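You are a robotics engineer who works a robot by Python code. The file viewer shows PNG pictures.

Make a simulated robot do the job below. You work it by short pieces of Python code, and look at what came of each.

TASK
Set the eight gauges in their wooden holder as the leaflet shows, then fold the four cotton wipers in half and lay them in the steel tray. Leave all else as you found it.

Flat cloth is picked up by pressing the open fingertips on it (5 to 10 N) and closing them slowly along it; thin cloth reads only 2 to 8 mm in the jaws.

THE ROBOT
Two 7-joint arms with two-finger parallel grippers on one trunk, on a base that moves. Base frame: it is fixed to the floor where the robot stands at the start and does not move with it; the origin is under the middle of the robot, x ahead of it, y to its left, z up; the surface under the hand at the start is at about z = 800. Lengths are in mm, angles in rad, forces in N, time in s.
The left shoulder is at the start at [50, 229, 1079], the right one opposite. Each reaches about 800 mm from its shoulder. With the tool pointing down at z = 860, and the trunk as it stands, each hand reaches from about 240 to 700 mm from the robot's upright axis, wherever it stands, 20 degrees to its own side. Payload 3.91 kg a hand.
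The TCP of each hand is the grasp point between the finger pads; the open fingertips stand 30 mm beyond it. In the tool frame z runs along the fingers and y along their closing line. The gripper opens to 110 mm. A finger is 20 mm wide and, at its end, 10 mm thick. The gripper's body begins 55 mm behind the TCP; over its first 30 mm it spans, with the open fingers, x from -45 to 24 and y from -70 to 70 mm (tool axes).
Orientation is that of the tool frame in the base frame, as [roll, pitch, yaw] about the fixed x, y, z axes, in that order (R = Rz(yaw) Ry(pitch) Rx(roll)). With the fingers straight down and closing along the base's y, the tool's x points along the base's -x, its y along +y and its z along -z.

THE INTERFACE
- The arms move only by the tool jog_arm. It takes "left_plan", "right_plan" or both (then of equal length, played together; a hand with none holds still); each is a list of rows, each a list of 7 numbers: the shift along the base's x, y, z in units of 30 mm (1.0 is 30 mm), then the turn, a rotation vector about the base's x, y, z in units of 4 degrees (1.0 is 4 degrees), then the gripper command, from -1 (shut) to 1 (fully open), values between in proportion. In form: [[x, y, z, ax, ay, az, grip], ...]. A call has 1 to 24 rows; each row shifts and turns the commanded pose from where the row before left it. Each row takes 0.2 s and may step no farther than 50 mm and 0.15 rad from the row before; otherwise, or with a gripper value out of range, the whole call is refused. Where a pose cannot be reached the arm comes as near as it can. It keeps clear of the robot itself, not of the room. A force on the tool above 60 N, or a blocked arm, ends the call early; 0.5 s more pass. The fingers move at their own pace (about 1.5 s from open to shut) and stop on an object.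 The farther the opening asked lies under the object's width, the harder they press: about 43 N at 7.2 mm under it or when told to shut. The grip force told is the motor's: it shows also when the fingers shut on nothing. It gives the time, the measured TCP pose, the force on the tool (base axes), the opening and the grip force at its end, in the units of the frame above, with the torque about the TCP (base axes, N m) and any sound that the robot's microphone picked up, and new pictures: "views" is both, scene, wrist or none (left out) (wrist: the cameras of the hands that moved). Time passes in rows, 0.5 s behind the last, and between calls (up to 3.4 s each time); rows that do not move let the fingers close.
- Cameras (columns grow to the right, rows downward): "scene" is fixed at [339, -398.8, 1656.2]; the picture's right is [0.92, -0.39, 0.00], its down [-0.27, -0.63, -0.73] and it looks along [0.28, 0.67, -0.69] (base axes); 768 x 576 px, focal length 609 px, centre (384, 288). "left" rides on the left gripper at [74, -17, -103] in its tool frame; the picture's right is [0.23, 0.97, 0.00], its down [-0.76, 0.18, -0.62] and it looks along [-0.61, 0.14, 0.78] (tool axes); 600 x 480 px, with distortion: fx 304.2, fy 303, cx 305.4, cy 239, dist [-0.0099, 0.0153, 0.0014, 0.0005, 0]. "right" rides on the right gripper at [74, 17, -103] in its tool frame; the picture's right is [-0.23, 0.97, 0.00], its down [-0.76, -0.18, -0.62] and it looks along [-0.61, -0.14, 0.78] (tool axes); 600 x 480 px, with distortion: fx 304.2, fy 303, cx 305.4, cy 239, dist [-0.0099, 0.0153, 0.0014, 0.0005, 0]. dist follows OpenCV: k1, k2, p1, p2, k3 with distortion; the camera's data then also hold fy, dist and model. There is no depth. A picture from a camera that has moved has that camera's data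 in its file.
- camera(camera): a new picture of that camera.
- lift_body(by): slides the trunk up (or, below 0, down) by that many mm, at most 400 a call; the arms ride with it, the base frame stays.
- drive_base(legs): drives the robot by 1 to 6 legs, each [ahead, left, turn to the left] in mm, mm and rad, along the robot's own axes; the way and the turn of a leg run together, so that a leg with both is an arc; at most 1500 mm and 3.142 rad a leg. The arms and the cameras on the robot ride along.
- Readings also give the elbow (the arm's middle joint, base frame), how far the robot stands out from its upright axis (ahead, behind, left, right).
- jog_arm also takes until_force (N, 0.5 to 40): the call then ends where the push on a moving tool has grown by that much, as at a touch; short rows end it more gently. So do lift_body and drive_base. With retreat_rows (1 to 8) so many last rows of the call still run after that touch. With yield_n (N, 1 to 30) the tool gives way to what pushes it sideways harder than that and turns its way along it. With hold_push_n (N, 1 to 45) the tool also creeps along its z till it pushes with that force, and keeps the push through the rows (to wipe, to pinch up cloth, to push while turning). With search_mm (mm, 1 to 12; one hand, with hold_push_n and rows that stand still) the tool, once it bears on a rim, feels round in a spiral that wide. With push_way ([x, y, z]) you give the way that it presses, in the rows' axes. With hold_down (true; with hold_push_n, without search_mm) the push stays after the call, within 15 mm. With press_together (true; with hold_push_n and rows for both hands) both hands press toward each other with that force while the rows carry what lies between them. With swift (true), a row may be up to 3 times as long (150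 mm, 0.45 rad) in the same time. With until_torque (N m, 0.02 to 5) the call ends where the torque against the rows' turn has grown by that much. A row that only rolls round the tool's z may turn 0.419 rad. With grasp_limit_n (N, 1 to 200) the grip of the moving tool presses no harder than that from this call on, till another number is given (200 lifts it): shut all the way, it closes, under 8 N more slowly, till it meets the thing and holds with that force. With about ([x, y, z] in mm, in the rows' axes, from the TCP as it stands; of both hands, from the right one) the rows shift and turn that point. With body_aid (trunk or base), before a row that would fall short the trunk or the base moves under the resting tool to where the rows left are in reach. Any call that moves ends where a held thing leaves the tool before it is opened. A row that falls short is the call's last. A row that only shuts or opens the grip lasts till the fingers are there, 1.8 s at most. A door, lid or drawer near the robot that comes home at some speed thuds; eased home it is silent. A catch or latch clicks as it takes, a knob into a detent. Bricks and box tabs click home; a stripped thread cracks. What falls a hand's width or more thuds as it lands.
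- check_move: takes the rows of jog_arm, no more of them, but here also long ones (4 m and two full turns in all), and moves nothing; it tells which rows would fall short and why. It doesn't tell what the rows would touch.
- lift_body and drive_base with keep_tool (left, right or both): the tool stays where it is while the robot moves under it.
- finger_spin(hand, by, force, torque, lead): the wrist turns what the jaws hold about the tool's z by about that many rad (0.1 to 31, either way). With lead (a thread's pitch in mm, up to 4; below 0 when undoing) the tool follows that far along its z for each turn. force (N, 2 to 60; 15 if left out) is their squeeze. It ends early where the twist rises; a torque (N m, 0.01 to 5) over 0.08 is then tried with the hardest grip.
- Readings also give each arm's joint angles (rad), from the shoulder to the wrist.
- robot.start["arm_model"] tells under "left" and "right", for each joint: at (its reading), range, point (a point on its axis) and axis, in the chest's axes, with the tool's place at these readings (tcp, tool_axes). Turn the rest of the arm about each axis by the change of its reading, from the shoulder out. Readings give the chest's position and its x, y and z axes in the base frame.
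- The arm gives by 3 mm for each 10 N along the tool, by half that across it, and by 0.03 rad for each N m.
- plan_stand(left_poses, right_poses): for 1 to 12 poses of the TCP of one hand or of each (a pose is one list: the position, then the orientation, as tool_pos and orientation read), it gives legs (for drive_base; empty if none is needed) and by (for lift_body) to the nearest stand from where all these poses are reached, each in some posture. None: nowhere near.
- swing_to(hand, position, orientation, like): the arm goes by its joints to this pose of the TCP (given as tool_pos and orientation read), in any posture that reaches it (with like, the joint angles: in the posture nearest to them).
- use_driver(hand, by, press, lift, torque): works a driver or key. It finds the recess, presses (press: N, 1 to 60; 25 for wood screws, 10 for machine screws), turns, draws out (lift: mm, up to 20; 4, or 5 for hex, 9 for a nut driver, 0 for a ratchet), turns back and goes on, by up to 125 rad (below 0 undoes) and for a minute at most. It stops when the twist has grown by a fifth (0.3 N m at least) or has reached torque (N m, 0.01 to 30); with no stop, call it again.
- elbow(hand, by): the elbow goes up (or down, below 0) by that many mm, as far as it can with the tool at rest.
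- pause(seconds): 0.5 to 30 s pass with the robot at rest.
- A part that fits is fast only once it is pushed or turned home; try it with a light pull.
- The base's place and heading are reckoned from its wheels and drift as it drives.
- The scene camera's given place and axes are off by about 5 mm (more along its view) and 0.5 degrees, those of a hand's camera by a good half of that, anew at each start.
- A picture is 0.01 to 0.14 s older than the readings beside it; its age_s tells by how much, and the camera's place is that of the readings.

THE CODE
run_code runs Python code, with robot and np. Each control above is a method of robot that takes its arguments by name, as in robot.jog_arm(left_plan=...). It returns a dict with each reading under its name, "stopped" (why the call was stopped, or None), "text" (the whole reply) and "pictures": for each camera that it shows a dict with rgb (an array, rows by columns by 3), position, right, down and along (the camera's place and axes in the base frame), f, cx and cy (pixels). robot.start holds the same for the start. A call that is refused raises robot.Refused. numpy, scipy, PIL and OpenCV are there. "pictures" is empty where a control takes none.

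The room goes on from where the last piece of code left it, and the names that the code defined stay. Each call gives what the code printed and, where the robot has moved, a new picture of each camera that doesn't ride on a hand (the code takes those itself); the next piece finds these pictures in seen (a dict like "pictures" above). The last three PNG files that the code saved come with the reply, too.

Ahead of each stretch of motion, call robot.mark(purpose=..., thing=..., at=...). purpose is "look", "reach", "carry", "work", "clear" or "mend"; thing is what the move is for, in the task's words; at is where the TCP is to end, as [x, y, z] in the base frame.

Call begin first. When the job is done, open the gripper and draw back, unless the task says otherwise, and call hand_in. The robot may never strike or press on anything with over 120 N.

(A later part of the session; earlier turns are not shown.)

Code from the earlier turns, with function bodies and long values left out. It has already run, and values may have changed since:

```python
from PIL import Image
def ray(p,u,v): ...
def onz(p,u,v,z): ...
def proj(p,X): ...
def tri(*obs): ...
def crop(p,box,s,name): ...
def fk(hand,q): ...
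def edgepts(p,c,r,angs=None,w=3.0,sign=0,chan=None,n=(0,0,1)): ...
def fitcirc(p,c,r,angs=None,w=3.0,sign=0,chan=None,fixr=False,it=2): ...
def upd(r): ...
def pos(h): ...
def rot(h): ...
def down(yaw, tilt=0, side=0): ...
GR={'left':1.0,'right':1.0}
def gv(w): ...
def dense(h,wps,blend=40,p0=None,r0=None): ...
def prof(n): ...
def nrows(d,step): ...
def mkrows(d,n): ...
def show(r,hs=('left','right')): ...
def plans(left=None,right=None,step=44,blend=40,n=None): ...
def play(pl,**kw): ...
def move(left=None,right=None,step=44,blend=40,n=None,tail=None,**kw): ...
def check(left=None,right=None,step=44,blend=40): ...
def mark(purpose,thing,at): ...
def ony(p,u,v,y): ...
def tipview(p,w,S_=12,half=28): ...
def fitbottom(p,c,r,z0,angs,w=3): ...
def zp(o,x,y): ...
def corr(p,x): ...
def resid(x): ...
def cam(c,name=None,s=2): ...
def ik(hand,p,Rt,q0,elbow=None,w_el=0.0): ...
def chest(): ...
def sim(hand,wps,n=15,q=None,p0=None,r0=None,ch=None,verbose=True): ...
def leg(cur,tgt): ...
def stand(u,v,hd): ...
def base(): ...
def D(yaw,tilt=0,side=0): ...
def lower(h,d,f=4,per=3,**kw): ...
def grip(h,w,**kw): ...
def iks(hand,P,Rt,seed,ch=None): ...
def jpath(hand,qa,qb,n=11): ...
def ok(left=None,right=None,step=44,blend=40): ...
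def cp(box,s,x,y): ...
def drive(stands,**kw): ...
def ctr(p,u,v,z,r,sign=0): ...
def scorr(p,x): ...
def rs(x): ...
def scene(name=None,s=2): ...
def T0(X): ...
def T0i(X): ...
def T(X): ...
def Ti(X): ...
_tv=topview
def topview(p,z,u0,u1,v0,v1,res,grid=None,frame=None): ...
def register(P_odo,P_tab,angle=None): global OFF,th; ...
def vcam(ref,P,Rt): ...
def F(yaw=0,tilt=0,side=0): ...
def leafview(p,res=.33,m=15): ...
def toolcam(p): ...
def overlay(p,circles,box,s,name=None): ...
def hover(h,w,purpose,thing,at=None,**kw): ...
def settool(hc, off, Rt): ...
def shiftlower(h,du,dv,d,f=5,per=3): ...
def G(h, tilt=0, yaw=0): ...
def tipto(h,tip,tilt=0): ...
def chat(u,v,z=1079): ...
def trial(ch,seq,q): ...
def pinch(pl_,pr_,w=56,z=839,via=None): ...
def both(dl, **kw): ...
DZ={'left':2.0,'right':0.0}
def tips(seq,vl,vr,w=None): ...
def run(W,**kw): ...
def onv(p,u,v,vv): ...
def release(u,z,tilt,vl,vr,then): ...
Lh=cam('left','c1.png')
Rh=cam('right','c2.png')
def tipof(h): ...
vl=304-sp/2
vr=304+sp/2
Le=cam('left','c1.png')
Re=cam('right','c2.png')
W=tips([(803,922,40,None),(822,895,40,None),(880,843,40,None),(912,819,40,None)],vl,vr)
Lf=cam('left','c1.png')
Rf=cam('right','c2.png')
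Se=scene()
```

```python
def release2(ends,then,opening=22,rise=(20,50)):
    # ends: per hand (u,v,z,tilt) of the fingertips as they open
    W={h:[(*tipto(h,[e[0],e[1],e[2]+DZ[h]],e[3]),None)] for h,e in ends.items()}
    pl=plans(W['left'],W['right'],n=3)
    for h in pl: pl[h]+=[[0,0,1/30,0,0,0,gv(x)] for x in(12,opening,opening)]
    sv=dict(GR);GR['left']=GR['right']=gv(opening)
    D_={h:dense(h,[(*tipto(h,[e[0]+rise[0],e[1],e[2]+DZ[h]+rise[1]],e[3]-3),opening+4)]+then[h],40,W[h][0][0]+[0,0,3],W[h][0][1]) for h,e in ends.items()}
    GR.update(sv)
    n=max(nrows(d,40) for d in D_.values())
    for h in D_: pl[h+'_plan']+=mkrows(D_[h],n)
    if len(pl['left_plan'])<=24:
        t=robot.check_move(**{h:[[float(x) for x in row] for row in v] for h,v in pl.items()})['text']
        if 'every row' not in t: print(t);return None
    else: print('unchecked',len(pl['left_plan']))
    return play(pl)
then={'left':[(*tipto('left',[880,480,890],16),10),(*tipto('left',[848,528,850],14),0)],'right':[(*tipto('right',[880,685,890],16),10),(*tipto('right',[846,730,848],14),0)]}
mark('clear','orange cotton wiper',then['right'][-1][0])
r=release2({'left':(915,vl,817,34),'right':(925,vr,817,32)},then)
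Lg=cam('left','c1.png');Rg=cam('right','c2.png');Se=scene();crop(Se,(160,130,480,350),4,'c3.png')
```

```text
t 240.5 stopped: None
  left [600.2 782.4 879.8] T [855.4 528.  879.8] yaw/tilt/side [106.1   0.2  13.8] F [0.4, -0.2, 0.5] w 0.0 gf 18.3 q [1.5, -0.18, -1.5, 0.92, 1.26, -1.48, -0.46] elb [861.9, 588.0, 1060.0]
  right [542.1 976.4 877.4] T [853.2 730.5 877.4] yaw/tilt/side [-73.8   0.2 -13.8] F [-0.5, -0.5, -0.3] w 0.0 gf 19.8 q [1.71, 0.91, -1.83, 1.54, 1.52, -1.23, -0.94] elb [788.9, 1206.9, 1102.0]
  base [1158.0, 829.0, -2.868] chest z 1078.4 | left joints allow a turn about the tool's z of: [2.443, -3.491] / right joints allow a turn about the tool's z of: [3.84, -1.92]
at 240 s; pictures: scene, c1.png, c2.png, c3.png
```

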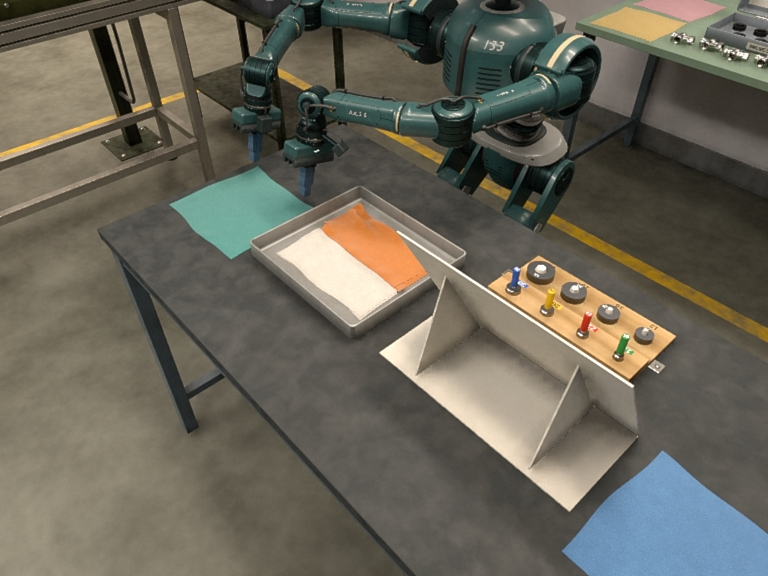

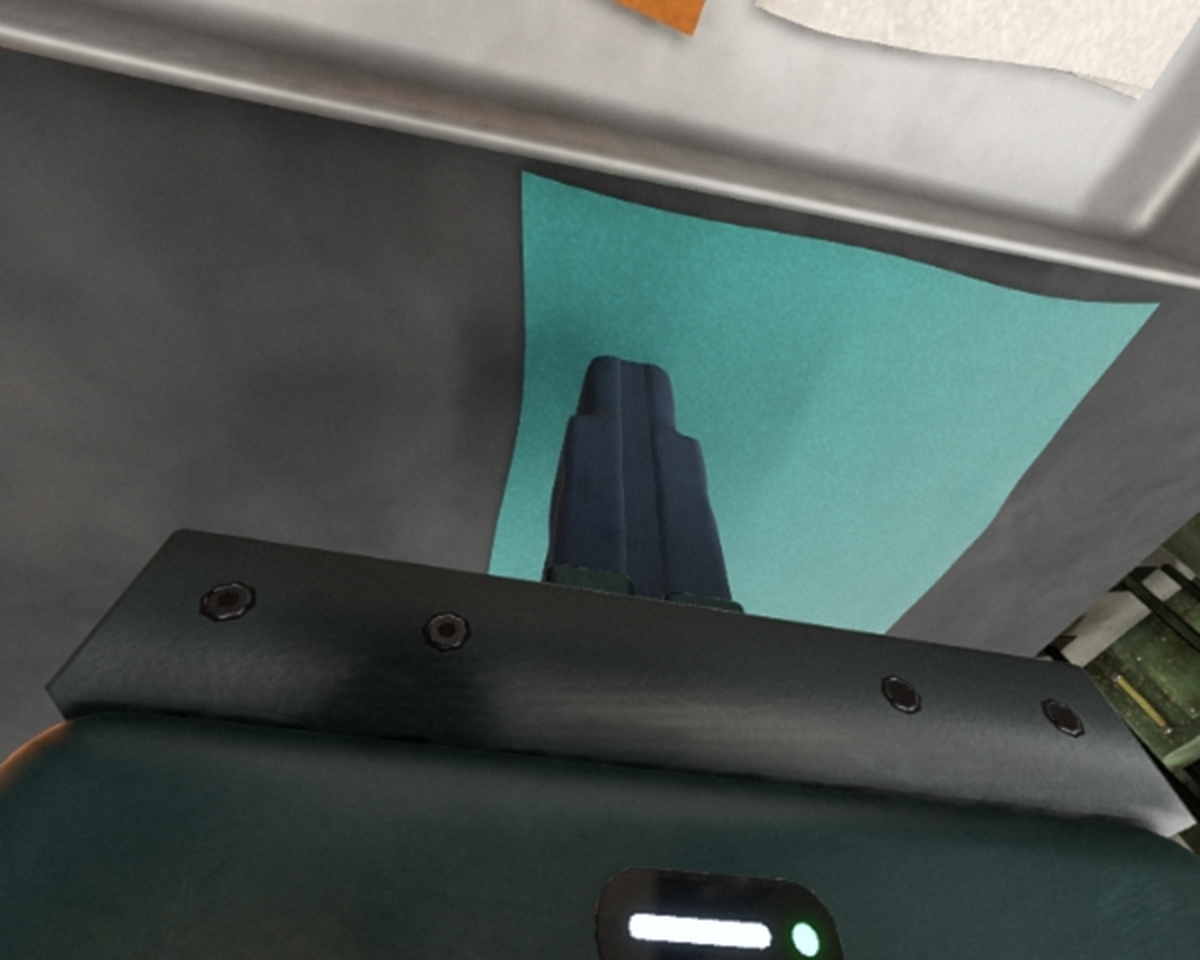

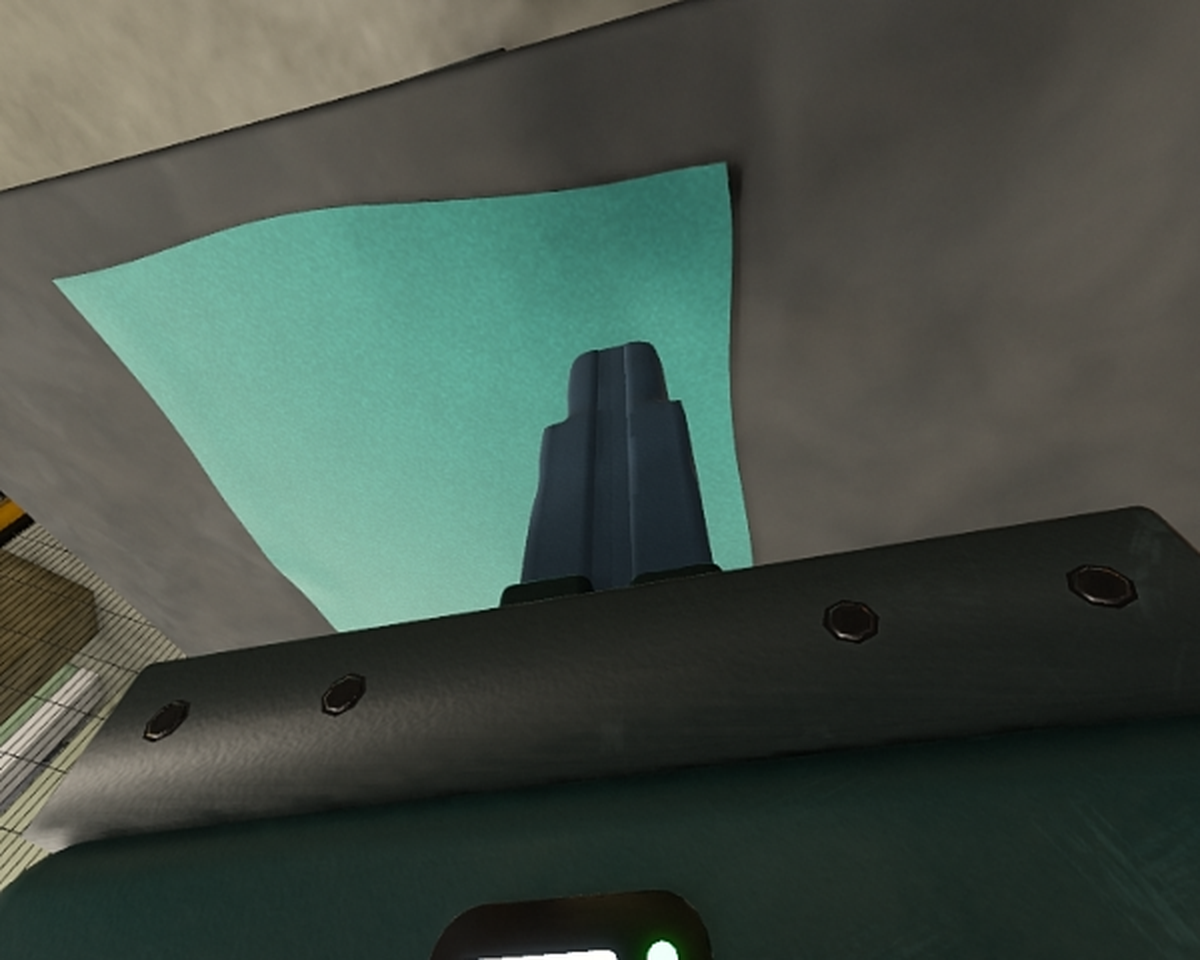

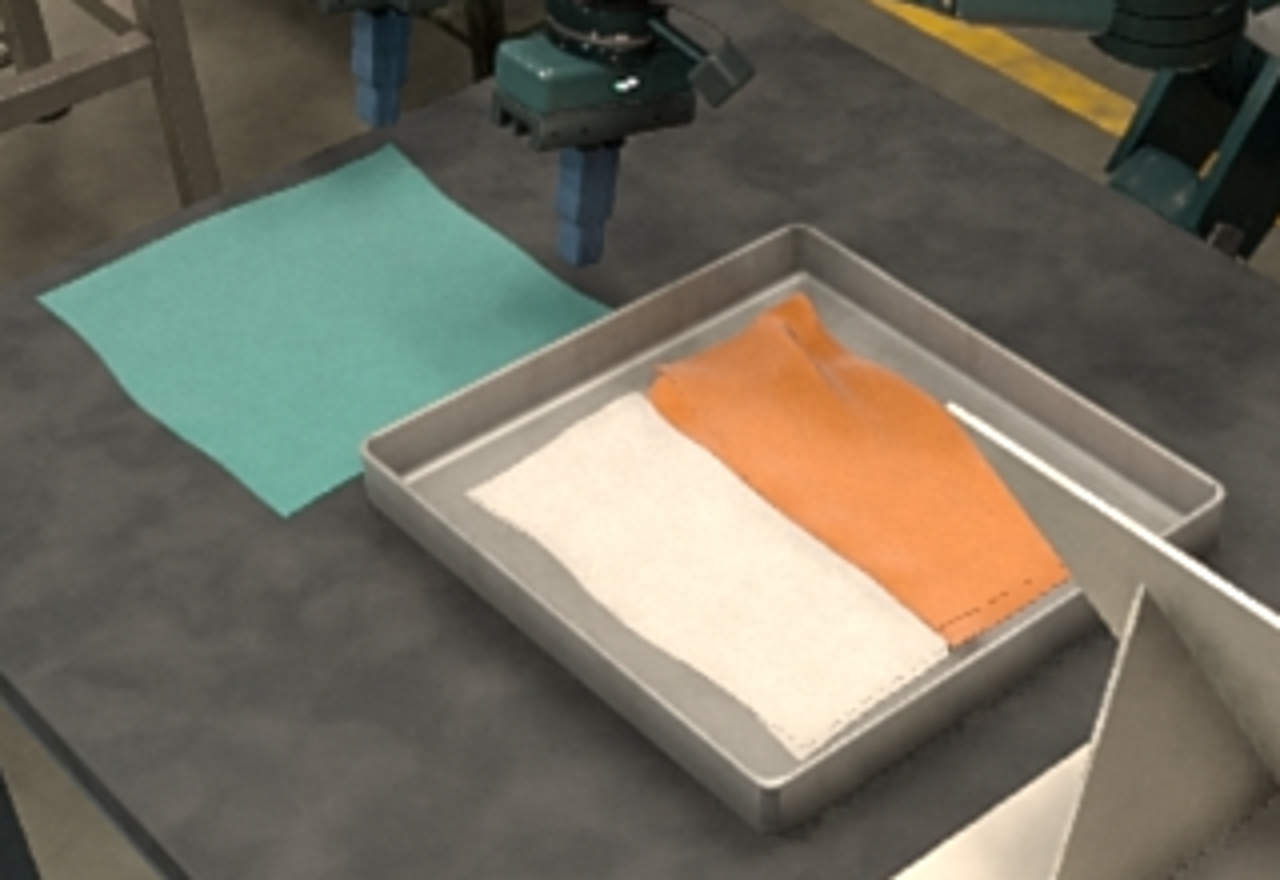

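```python
import inspect
print(tipof('left'), tipof('right'))
pl=cam('left','l.png'); pr=cam('right','r.png'); ps=scene('s.png')
```

```text
[848.3 528.1 850.7] [846.  730.4 848.3]
at 240 s; pictures: l.png, r.png, s.png
```

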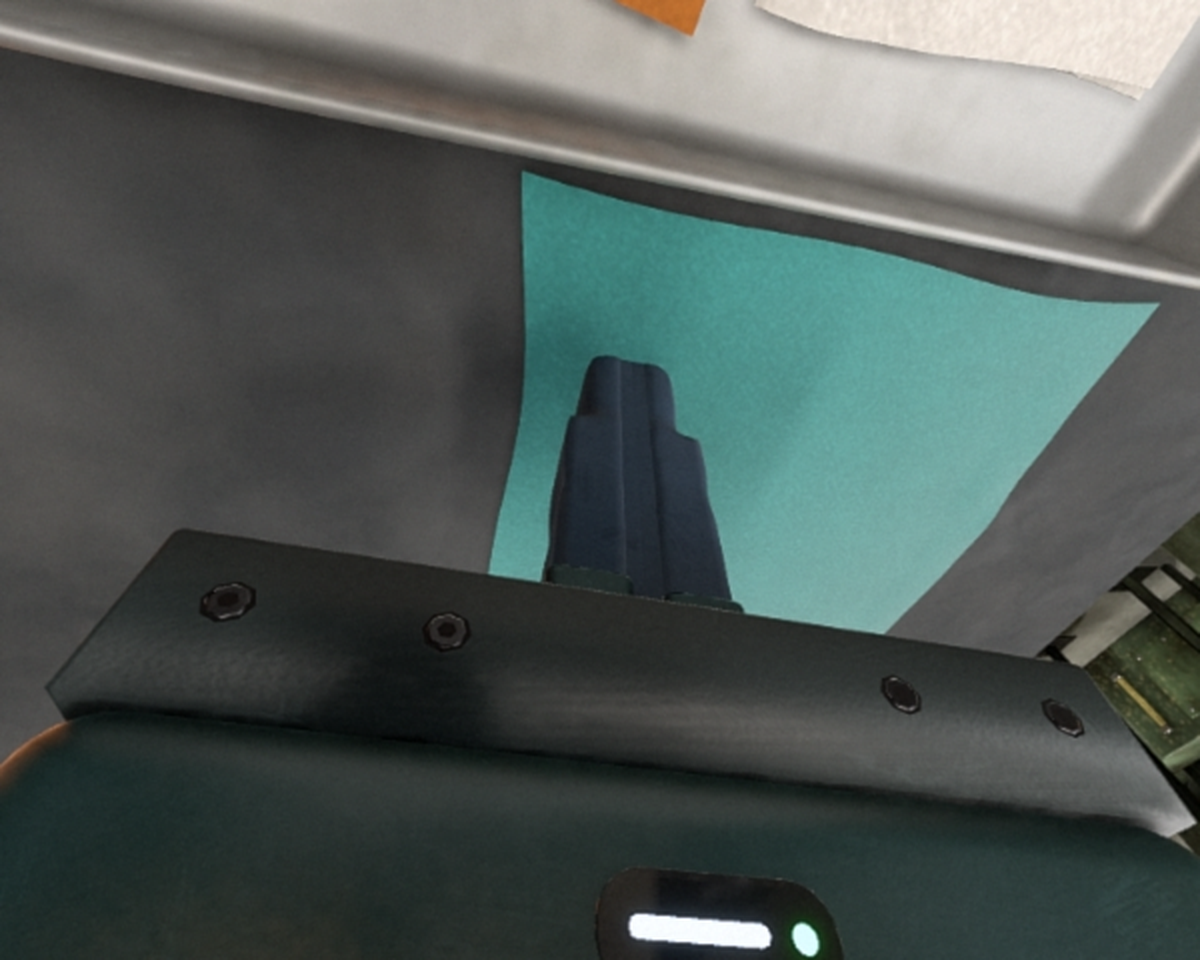

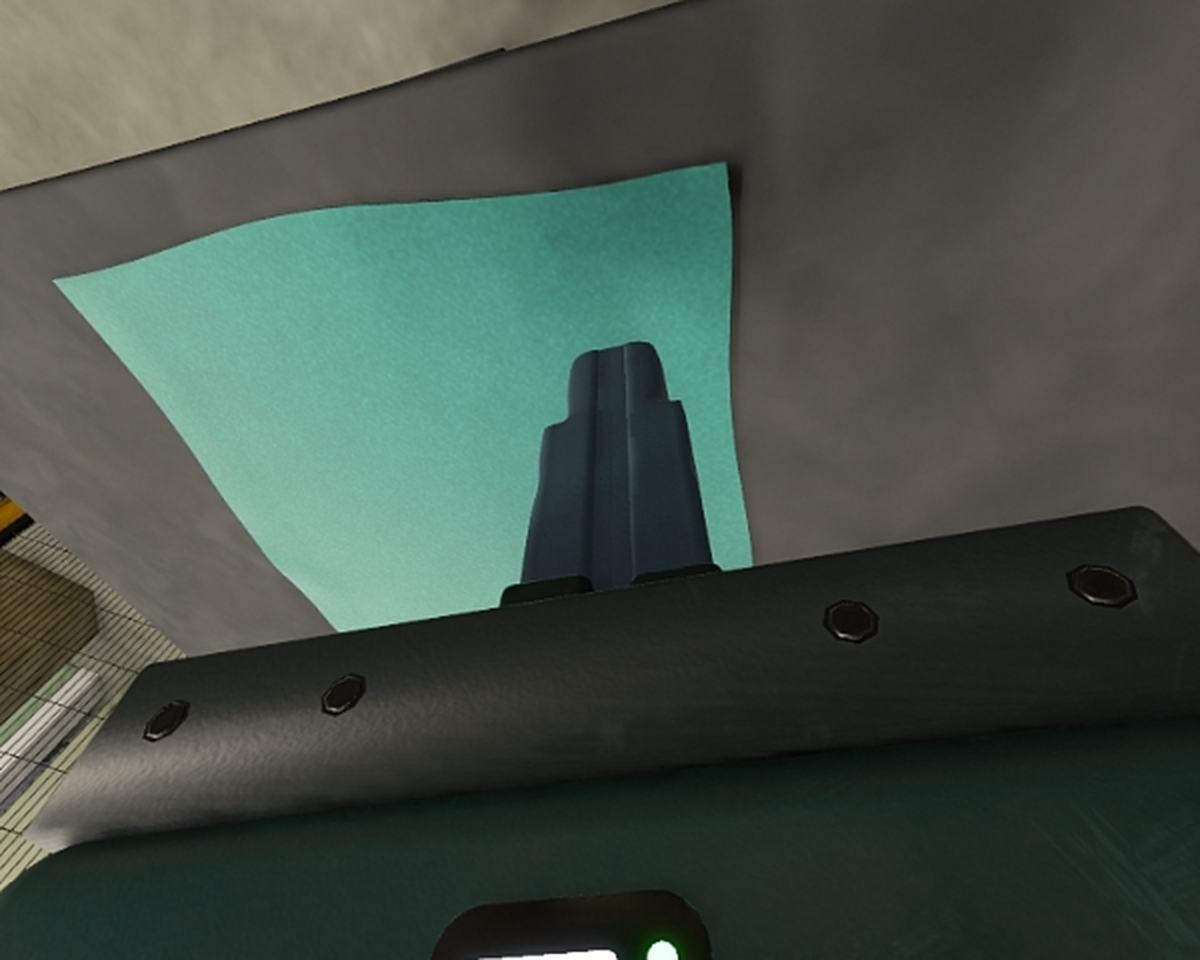

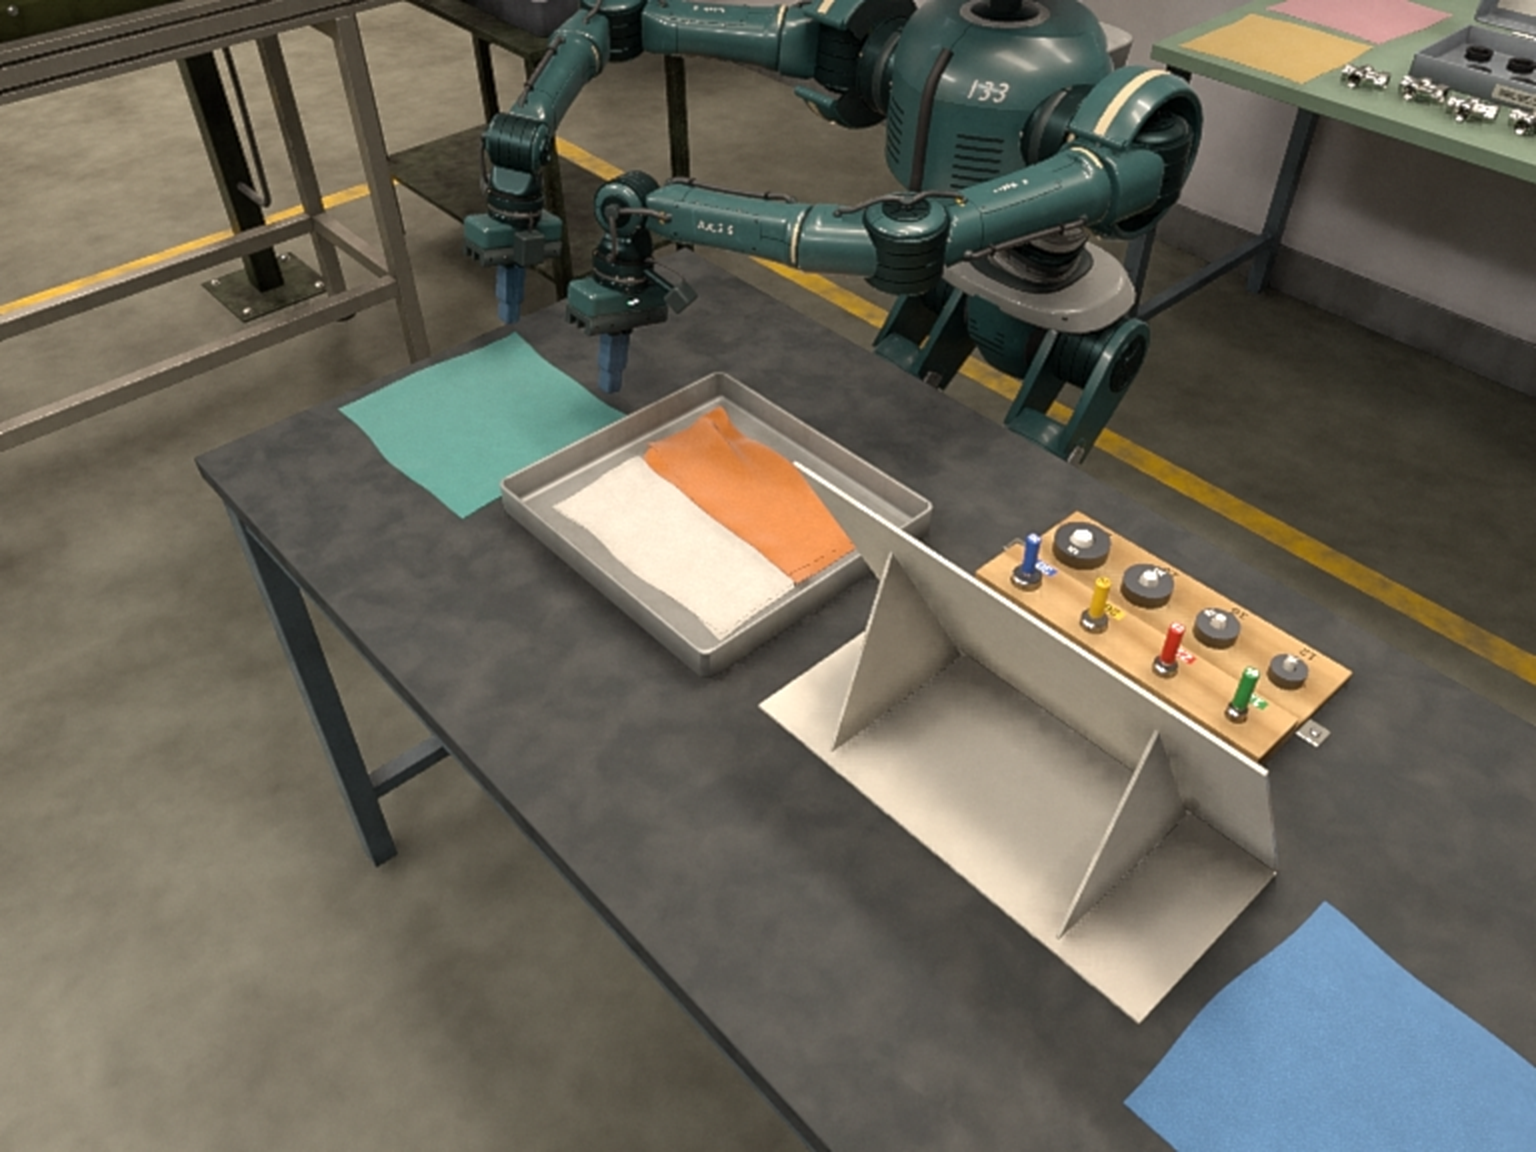

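```python
for nm,p,px in (('L',pl,[(523,172),(1160,303),(490,570)]),('R',pr,[(727,162),(53,280),(750,560)])):
    for q in px:
        print(nm,q,T(onz(p,(q[0]/2,q[1]/2),803)).round(0))
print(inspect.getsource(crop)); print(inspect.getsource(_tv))
crop(ps,(240,170,480,340),6,'c.png')
```

```text
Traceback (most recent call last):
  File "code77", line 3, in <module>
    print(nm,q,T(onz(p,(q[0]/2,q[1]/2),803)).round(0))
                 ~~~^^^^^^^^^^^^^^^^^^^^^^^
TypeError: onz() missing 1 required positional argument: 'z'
at 240 s; pictures: none, as the robot has not moved
```

```python
for nm,p,px in (('L',pl,[(523,172),(1160,303),(490,570)]),('R',pr,[(727,162),(53,280),(750,560)])):
    for q in px:
        print(nm,q,T(onz(p,q[0]/2,q[1]/2,803)).round(0))
crop(ps,(240,170,480,340),6,'c.png')
```

```text
L (523, 172) [872. 494. 803.]
L (1160, 303) [620. 498. 803.]
L (490, 570) [864. 648. 803.]
R (727, 162) [871. 764. 803.]
R (53, 280) [621. 768. 803.]
R (750, 560) [864. 619. 803.]
at 240 s; pictures: c.png
```

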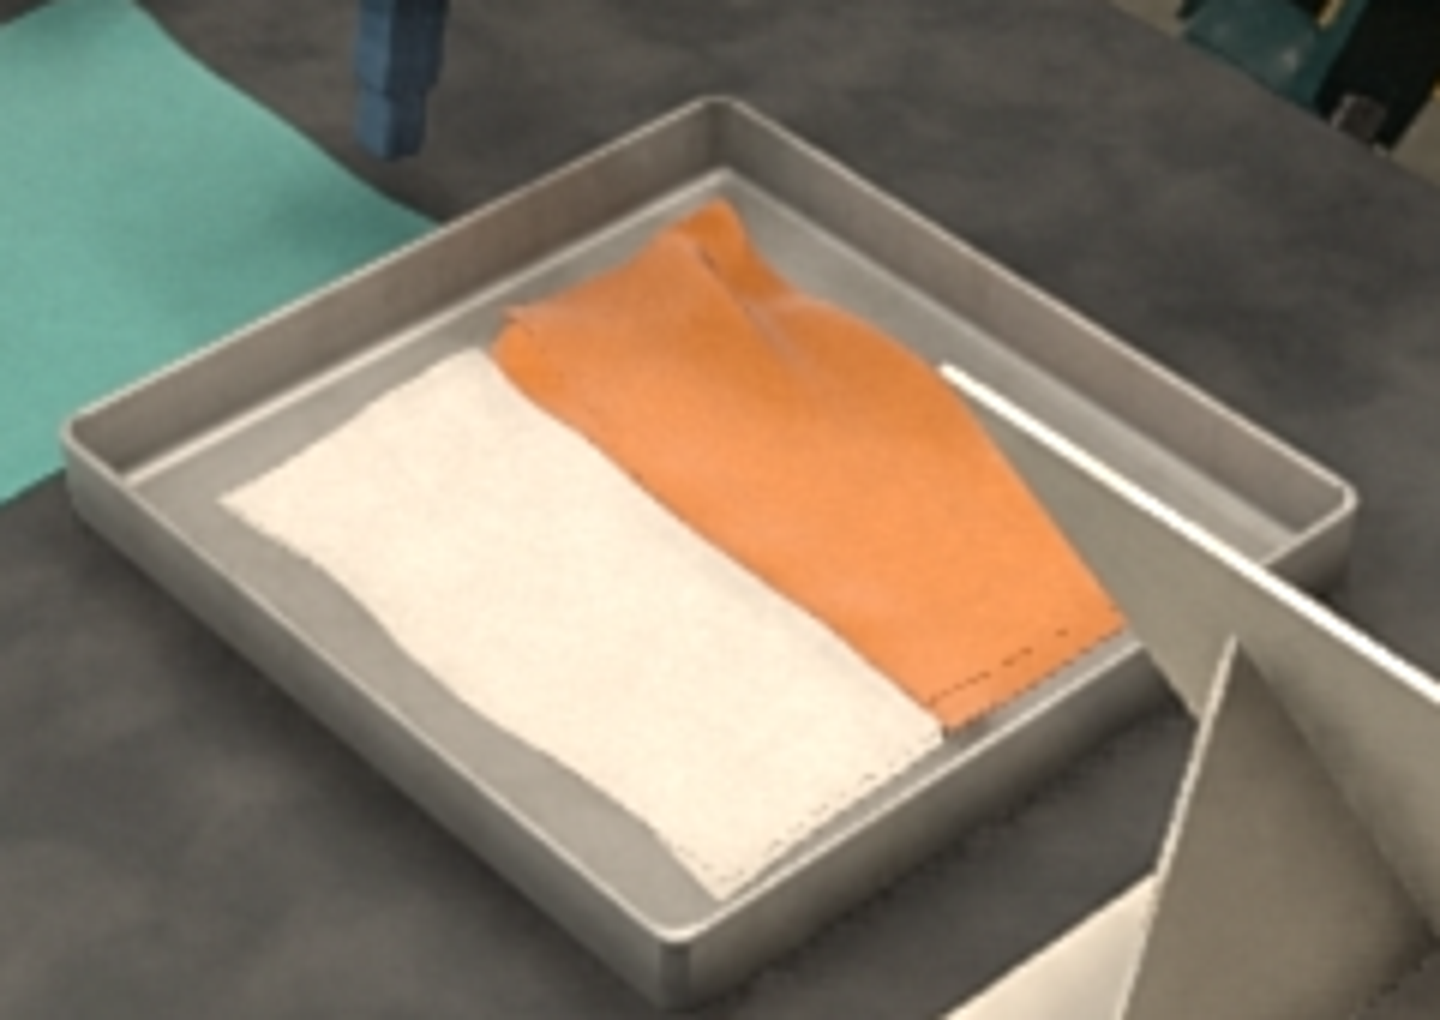

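```python
W={'left':[(*tipto('left',[845,530,809.5],14),None)],'right':[(*tipto('right',[845,731,807.5],14),None)]}
W2={'left':W['left']+[(*tipto('left',[1030,530,806],6),None)],'right':W['right']+[(*tipto('right',[1030,731,804],6),None)]}
print(ok(W2['left'],W2['right']))
W3={'left':W2['left']+[(Ti([980,530,880]),G('left'),56),(Ti([928,530,838]),G('left'),56)],'right':W2['right']+[(Ti([980,731,880]),G('right'),56),(Ti([928,731,838]),G('right'),56)]}
print(ok(W3['left'],W3['right']))
```

```text
True
True
at 240 s; pictures: scene
```

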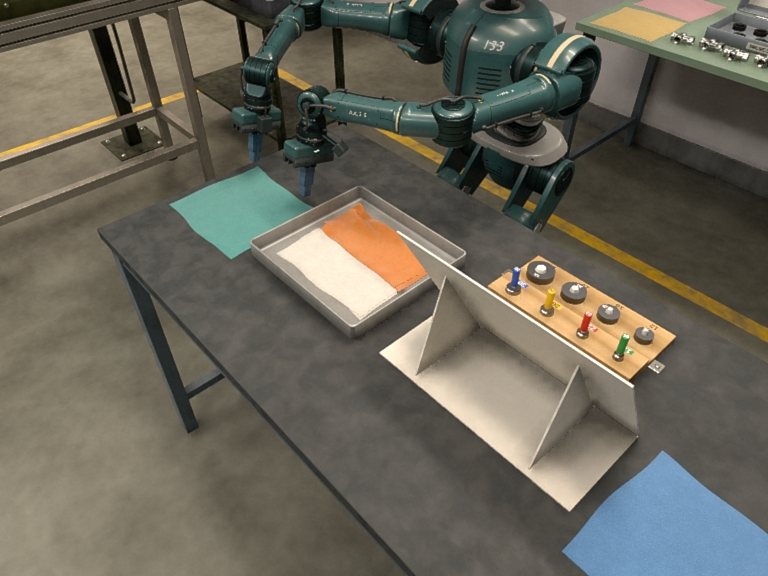

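```python
def dragrows(d,n=11):
    s=0.5-0.5*np.cos(np.linspace(0,np.pi,n+1)); s=0.6*s+0.4*np.linspace(0,1,n+1)
    dv=(Ti([d[0],d[1],0])-Ti([0,0,0]))
    return [[*(dv*x/30),0,0,0,-1] for x in np.diff(s)]
W={'left':[(*tipto('left',[845,530,809.5],14),None)],'right':[(*tipto('right',[845,731,807.5],14),None)]}
W2={'left':W['left']+[(*tipto('left',[1030,530,806],14),None)],'right':W['right']+[(*tipto('right',[1030,731,804],14),None)]}
if ok(W2['left'],W2['right']):
    mark('reach','teal wiper',W['left'][0][0])
    r=move(W['left'],W['right'],step=20)
    mark('work','teal wiper (slide it into reach)',W2['left'][1][0])
    rows=[[0]*6+[-1]]*4+dragrows((185,0),12)
    r=play({'left_plan':rows,'right_plan':rows},hold_push_n=5,push_way=[0,0,-1])
    print(r['text'][:1500])
    print(tipof('left'),tipof('right'))
pl=cam('left','l.png'); pr=cam('right','r.png')
```

```text
t 241.6 stopped: None
  left [596.6 783.2 838.5] T [852.2 529.8 838.5] yaw/tilt/side [106.1  -0.1  14.3] F [0.3, 0.1, 0.2] w 0.0 gf 18.2 q [1.43, -0.2, -1.54, 0.87, 1.21, -1.42, -0.47] elb [864.0, 595.0, 1038.0]
  right [540.8 976.3 836.7] T [851.9 730.8 836.7] yaw/tilt/side [-74.3  -0.2 -14.2] F [-0.3, 0.0, 0.0] w 0.0 gf 18.8 q [1.63, 0.9, -1.84, 1.53, 1.46, -1.15, -0.91] elb [786.1, 1202.9, 1086.1]
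  base [1158.0, 829.0, -2.868] chest z 1078.4 | left joints allow a turn about the tool's z of: [2.443, -3.665] / right joints allow a turn about the tool's z of: [3.84, -2.094]
t 245.2 stopped: None
  left [772.  833.7 836.5] T [1034.7  529.9  836.5] yaw/tilt/side [106.3  -0.   14.9] F [-4.1, -1.5, 7.2] w 0.0 gf 18.3 q [1.36, -0.06, -1.57, 1.68, 1.1, -1.65, 0.16] elb [871.0, 551.9, 1014.1]
  right [ 717.  1027.   833.5] T [1035.3  730.9  833.5] yaw/tilt/side [-74.3  -0.2 -14.9] F [-3.8, -1.4, 5.2] w 0.0 gf 18.8 q [1.61, 1.38, -1.85, 2.28, 1.2, -1.23, -0.6] elb [892.1, 1305.2, 1076.0]
  base [1158.0, 829.0, -2.868] chest z 1078.4 | left joints allow a turn about the tool's z of: [3.142, -3.142] / right joints allow a turn about the tool's z of: [3.491, -2.443]
time: 245.2
left_tool_pos: [772.0, 833.7, 836.5]
left_orientation: [2.882, 0.0, -1.286]
left_force: [-4.1, -1.5, 7.2]
left_ft_torque: [-0.06, 0.16, -0.01]
left_grip_width: 0.0
left_grasp_force: 18.3
left_joint angles: [1.358, -0.059, -1.571, 1.677, 1.105, -1.649, 0.159]
left_elbow: [871.0, 551.9, 1014.1]
right_tool_pos: [717.0, 1027.0, 833.5]
right_orientation: [-2.882, -0.003, 1.845]
right_force: [-3.8, -1.4, 5.2]
right_ft_torque: [-0.03, 0.08, -0.04]
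right_grip_width: 0.0
right_grasp_force: 18.8
right_joint angles: [1.607, 1.379, -1.85, 2.281, 1.199, -1.232, -0.6]
right_elbow: [892.1, 1305.2, 1076.0]
left joints allow a turn about the tool's z of: [3.142, -3.142]
right joints allow a turn about the tool's z of: [3.491, -2.443]
trunk travel left (down, up): [-298.0, 205.0]
robot x, y, heading: [1158.0, 829.0, -2.868]
stands out: [410.0, 300.0, 300.0, 590.0]
chest position: [1158.5, 829.4, 1078.4]
chest axes: [[-0.963, -0.2694, 0.0001], [0.2694, -0.963, -0.0004], [0.0002, -0.0004, 1.0]]
[1027.   529.8  807.5] [1027.6  731.   804.5]
at 245 s; pictures: scene, l.png, r.png
```

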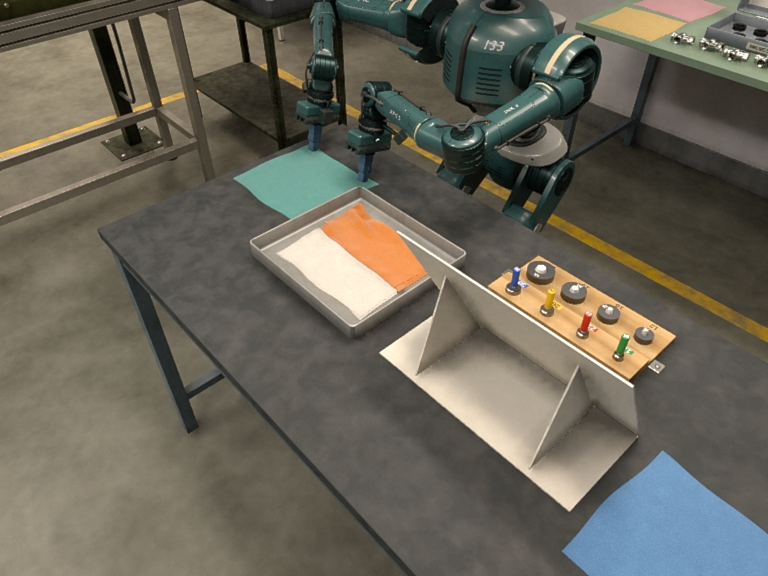

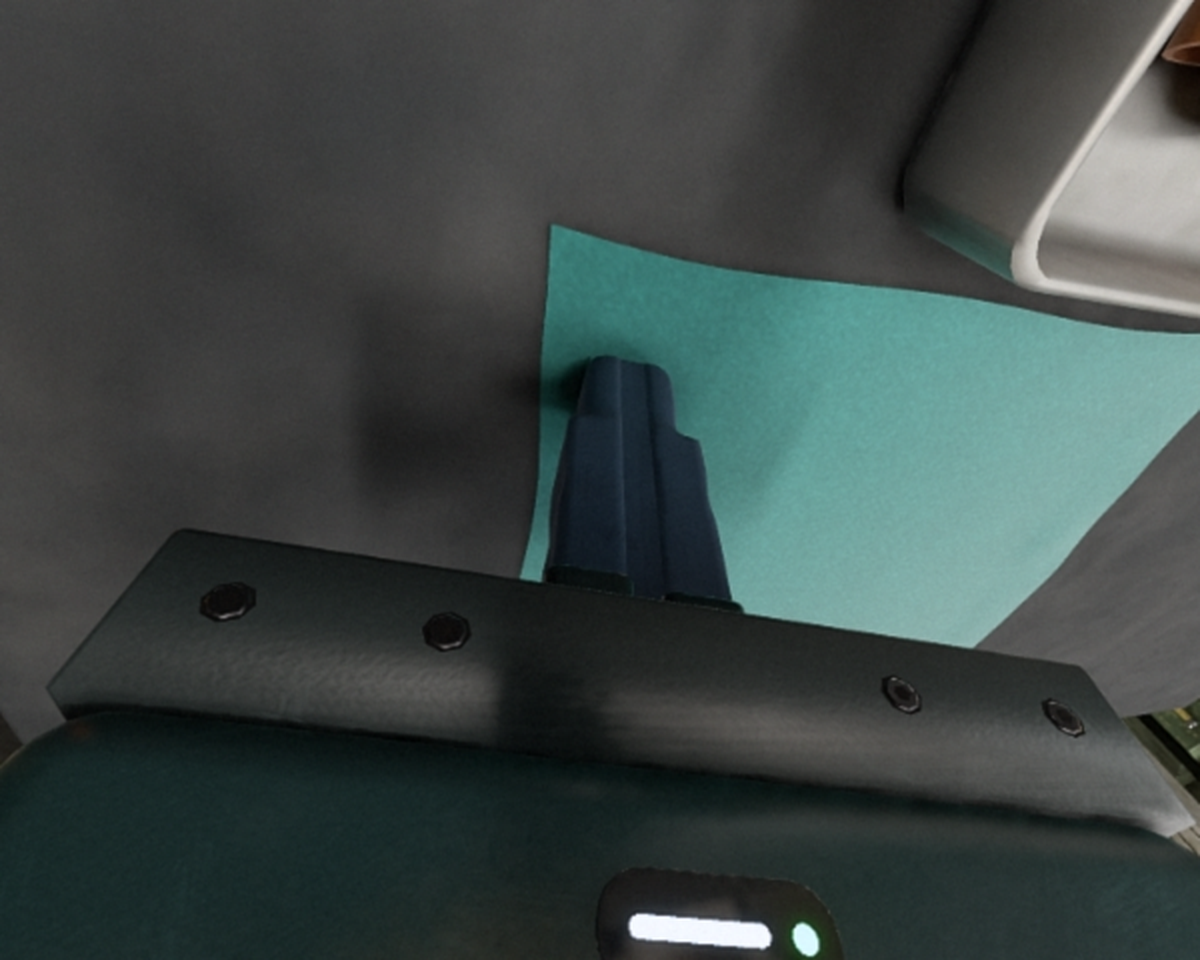

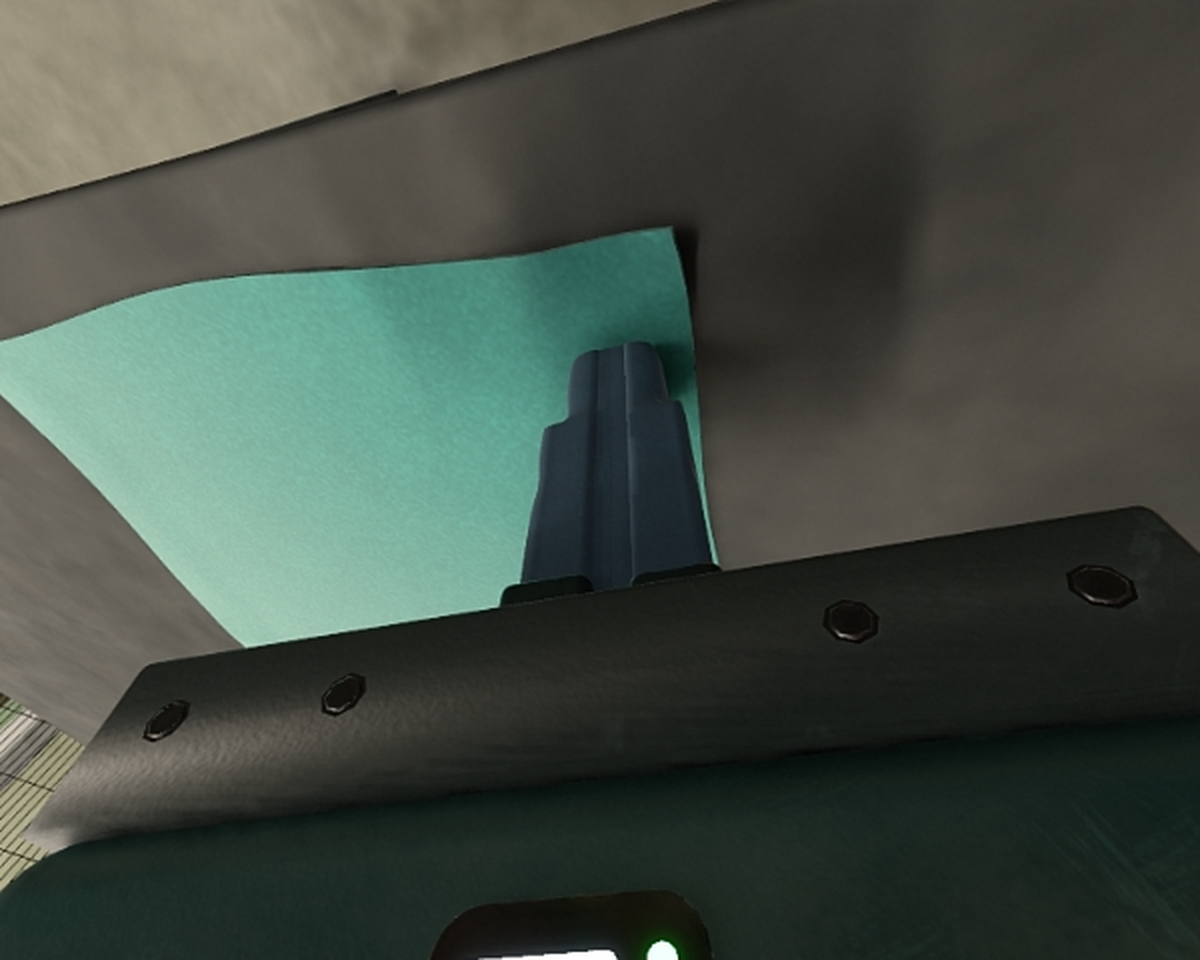

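```python
for nm,p,px in (('L',pl,[(552,225),(540,430),(1090,530),(980,645)]),('R',pr,[(672,228),(700,450),(100,490),(245,645)])):
    for q in px:
        print(nm,q,T(onz(p,q[0]/2,q[1]/2,804)).round(0))
wl=[(*tipto('left',[1027,530,822],13),0),(Ti([985,530,885]),G('left',4),30),(Ti([926,530,890]),G('left'),50)]
wr=[(*tipto('right',[1027,731,820],13),0),(Ti([985,731,885]),G('right',4),30),(Ti([926,731,890]),G('right'),50)]
if ok(wl,wr):
    mark('reach','teal wiper',Ti([926,530,838]))
    r=move(wl,wr,step=30,blend=25)
pl=cam('left','l.png'); pr=cam('right','r.png')
a=topview(pl,804,760,1090,440,820,0.5,50);b=topview(pr,804,760,1090,440,820,0.5,50)
Image.fromarray(np.hstack([b,a])).save('tv.png')
```

```text
L (552, 225) [1051.  494.  804.]
L (540, 430) [1045.  544.  804.]
L (1090, 530) [795. 585. 804.]
L (980, 645) [791. 670. 804.]
R (672, 228) [1046.  765.  804.]
R (700, 450) [1044.  710.  804.]
R (100, 490) [802. 701. 804.]
R (245, 645) [795. 596. 804.]
t 247.2 stopped: None
  left [669.9 804.  887.5] T [928.4 529.5 887.5] yaw/tilt/side [105.6   0.2  -0.8] F [0.1, -0.3, 0.5] w 51.0 gf 0.0 q [1.44, -0.15, -1.38, 1.07, 1.37, -1.7, -0.38] elb [864.1, 577.1, 1045.0]
  right [614.1 997.4 887.3] T [928.2 730.8 887.3] yaw/tilt/side [-73.8   0.2   0.7] F [0.0, 0.0, 0.1] w 50.5 gf 0.0 q [1.7, 1.0, -1.75, 1.67, 1.64, -1.5, -0.91] elb [803.9, 1226.8, 1099.1]
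  base [1158.0, 829.0, -2.868] chest z 1079.0 | left joints allow a turn about the tool's z of: [2.618, -3.491] / right joints allow a turn about the tool's z of: [3.84, -2.094]
at 247 s; pictures: scene, l.png, r.png, tv.png
```

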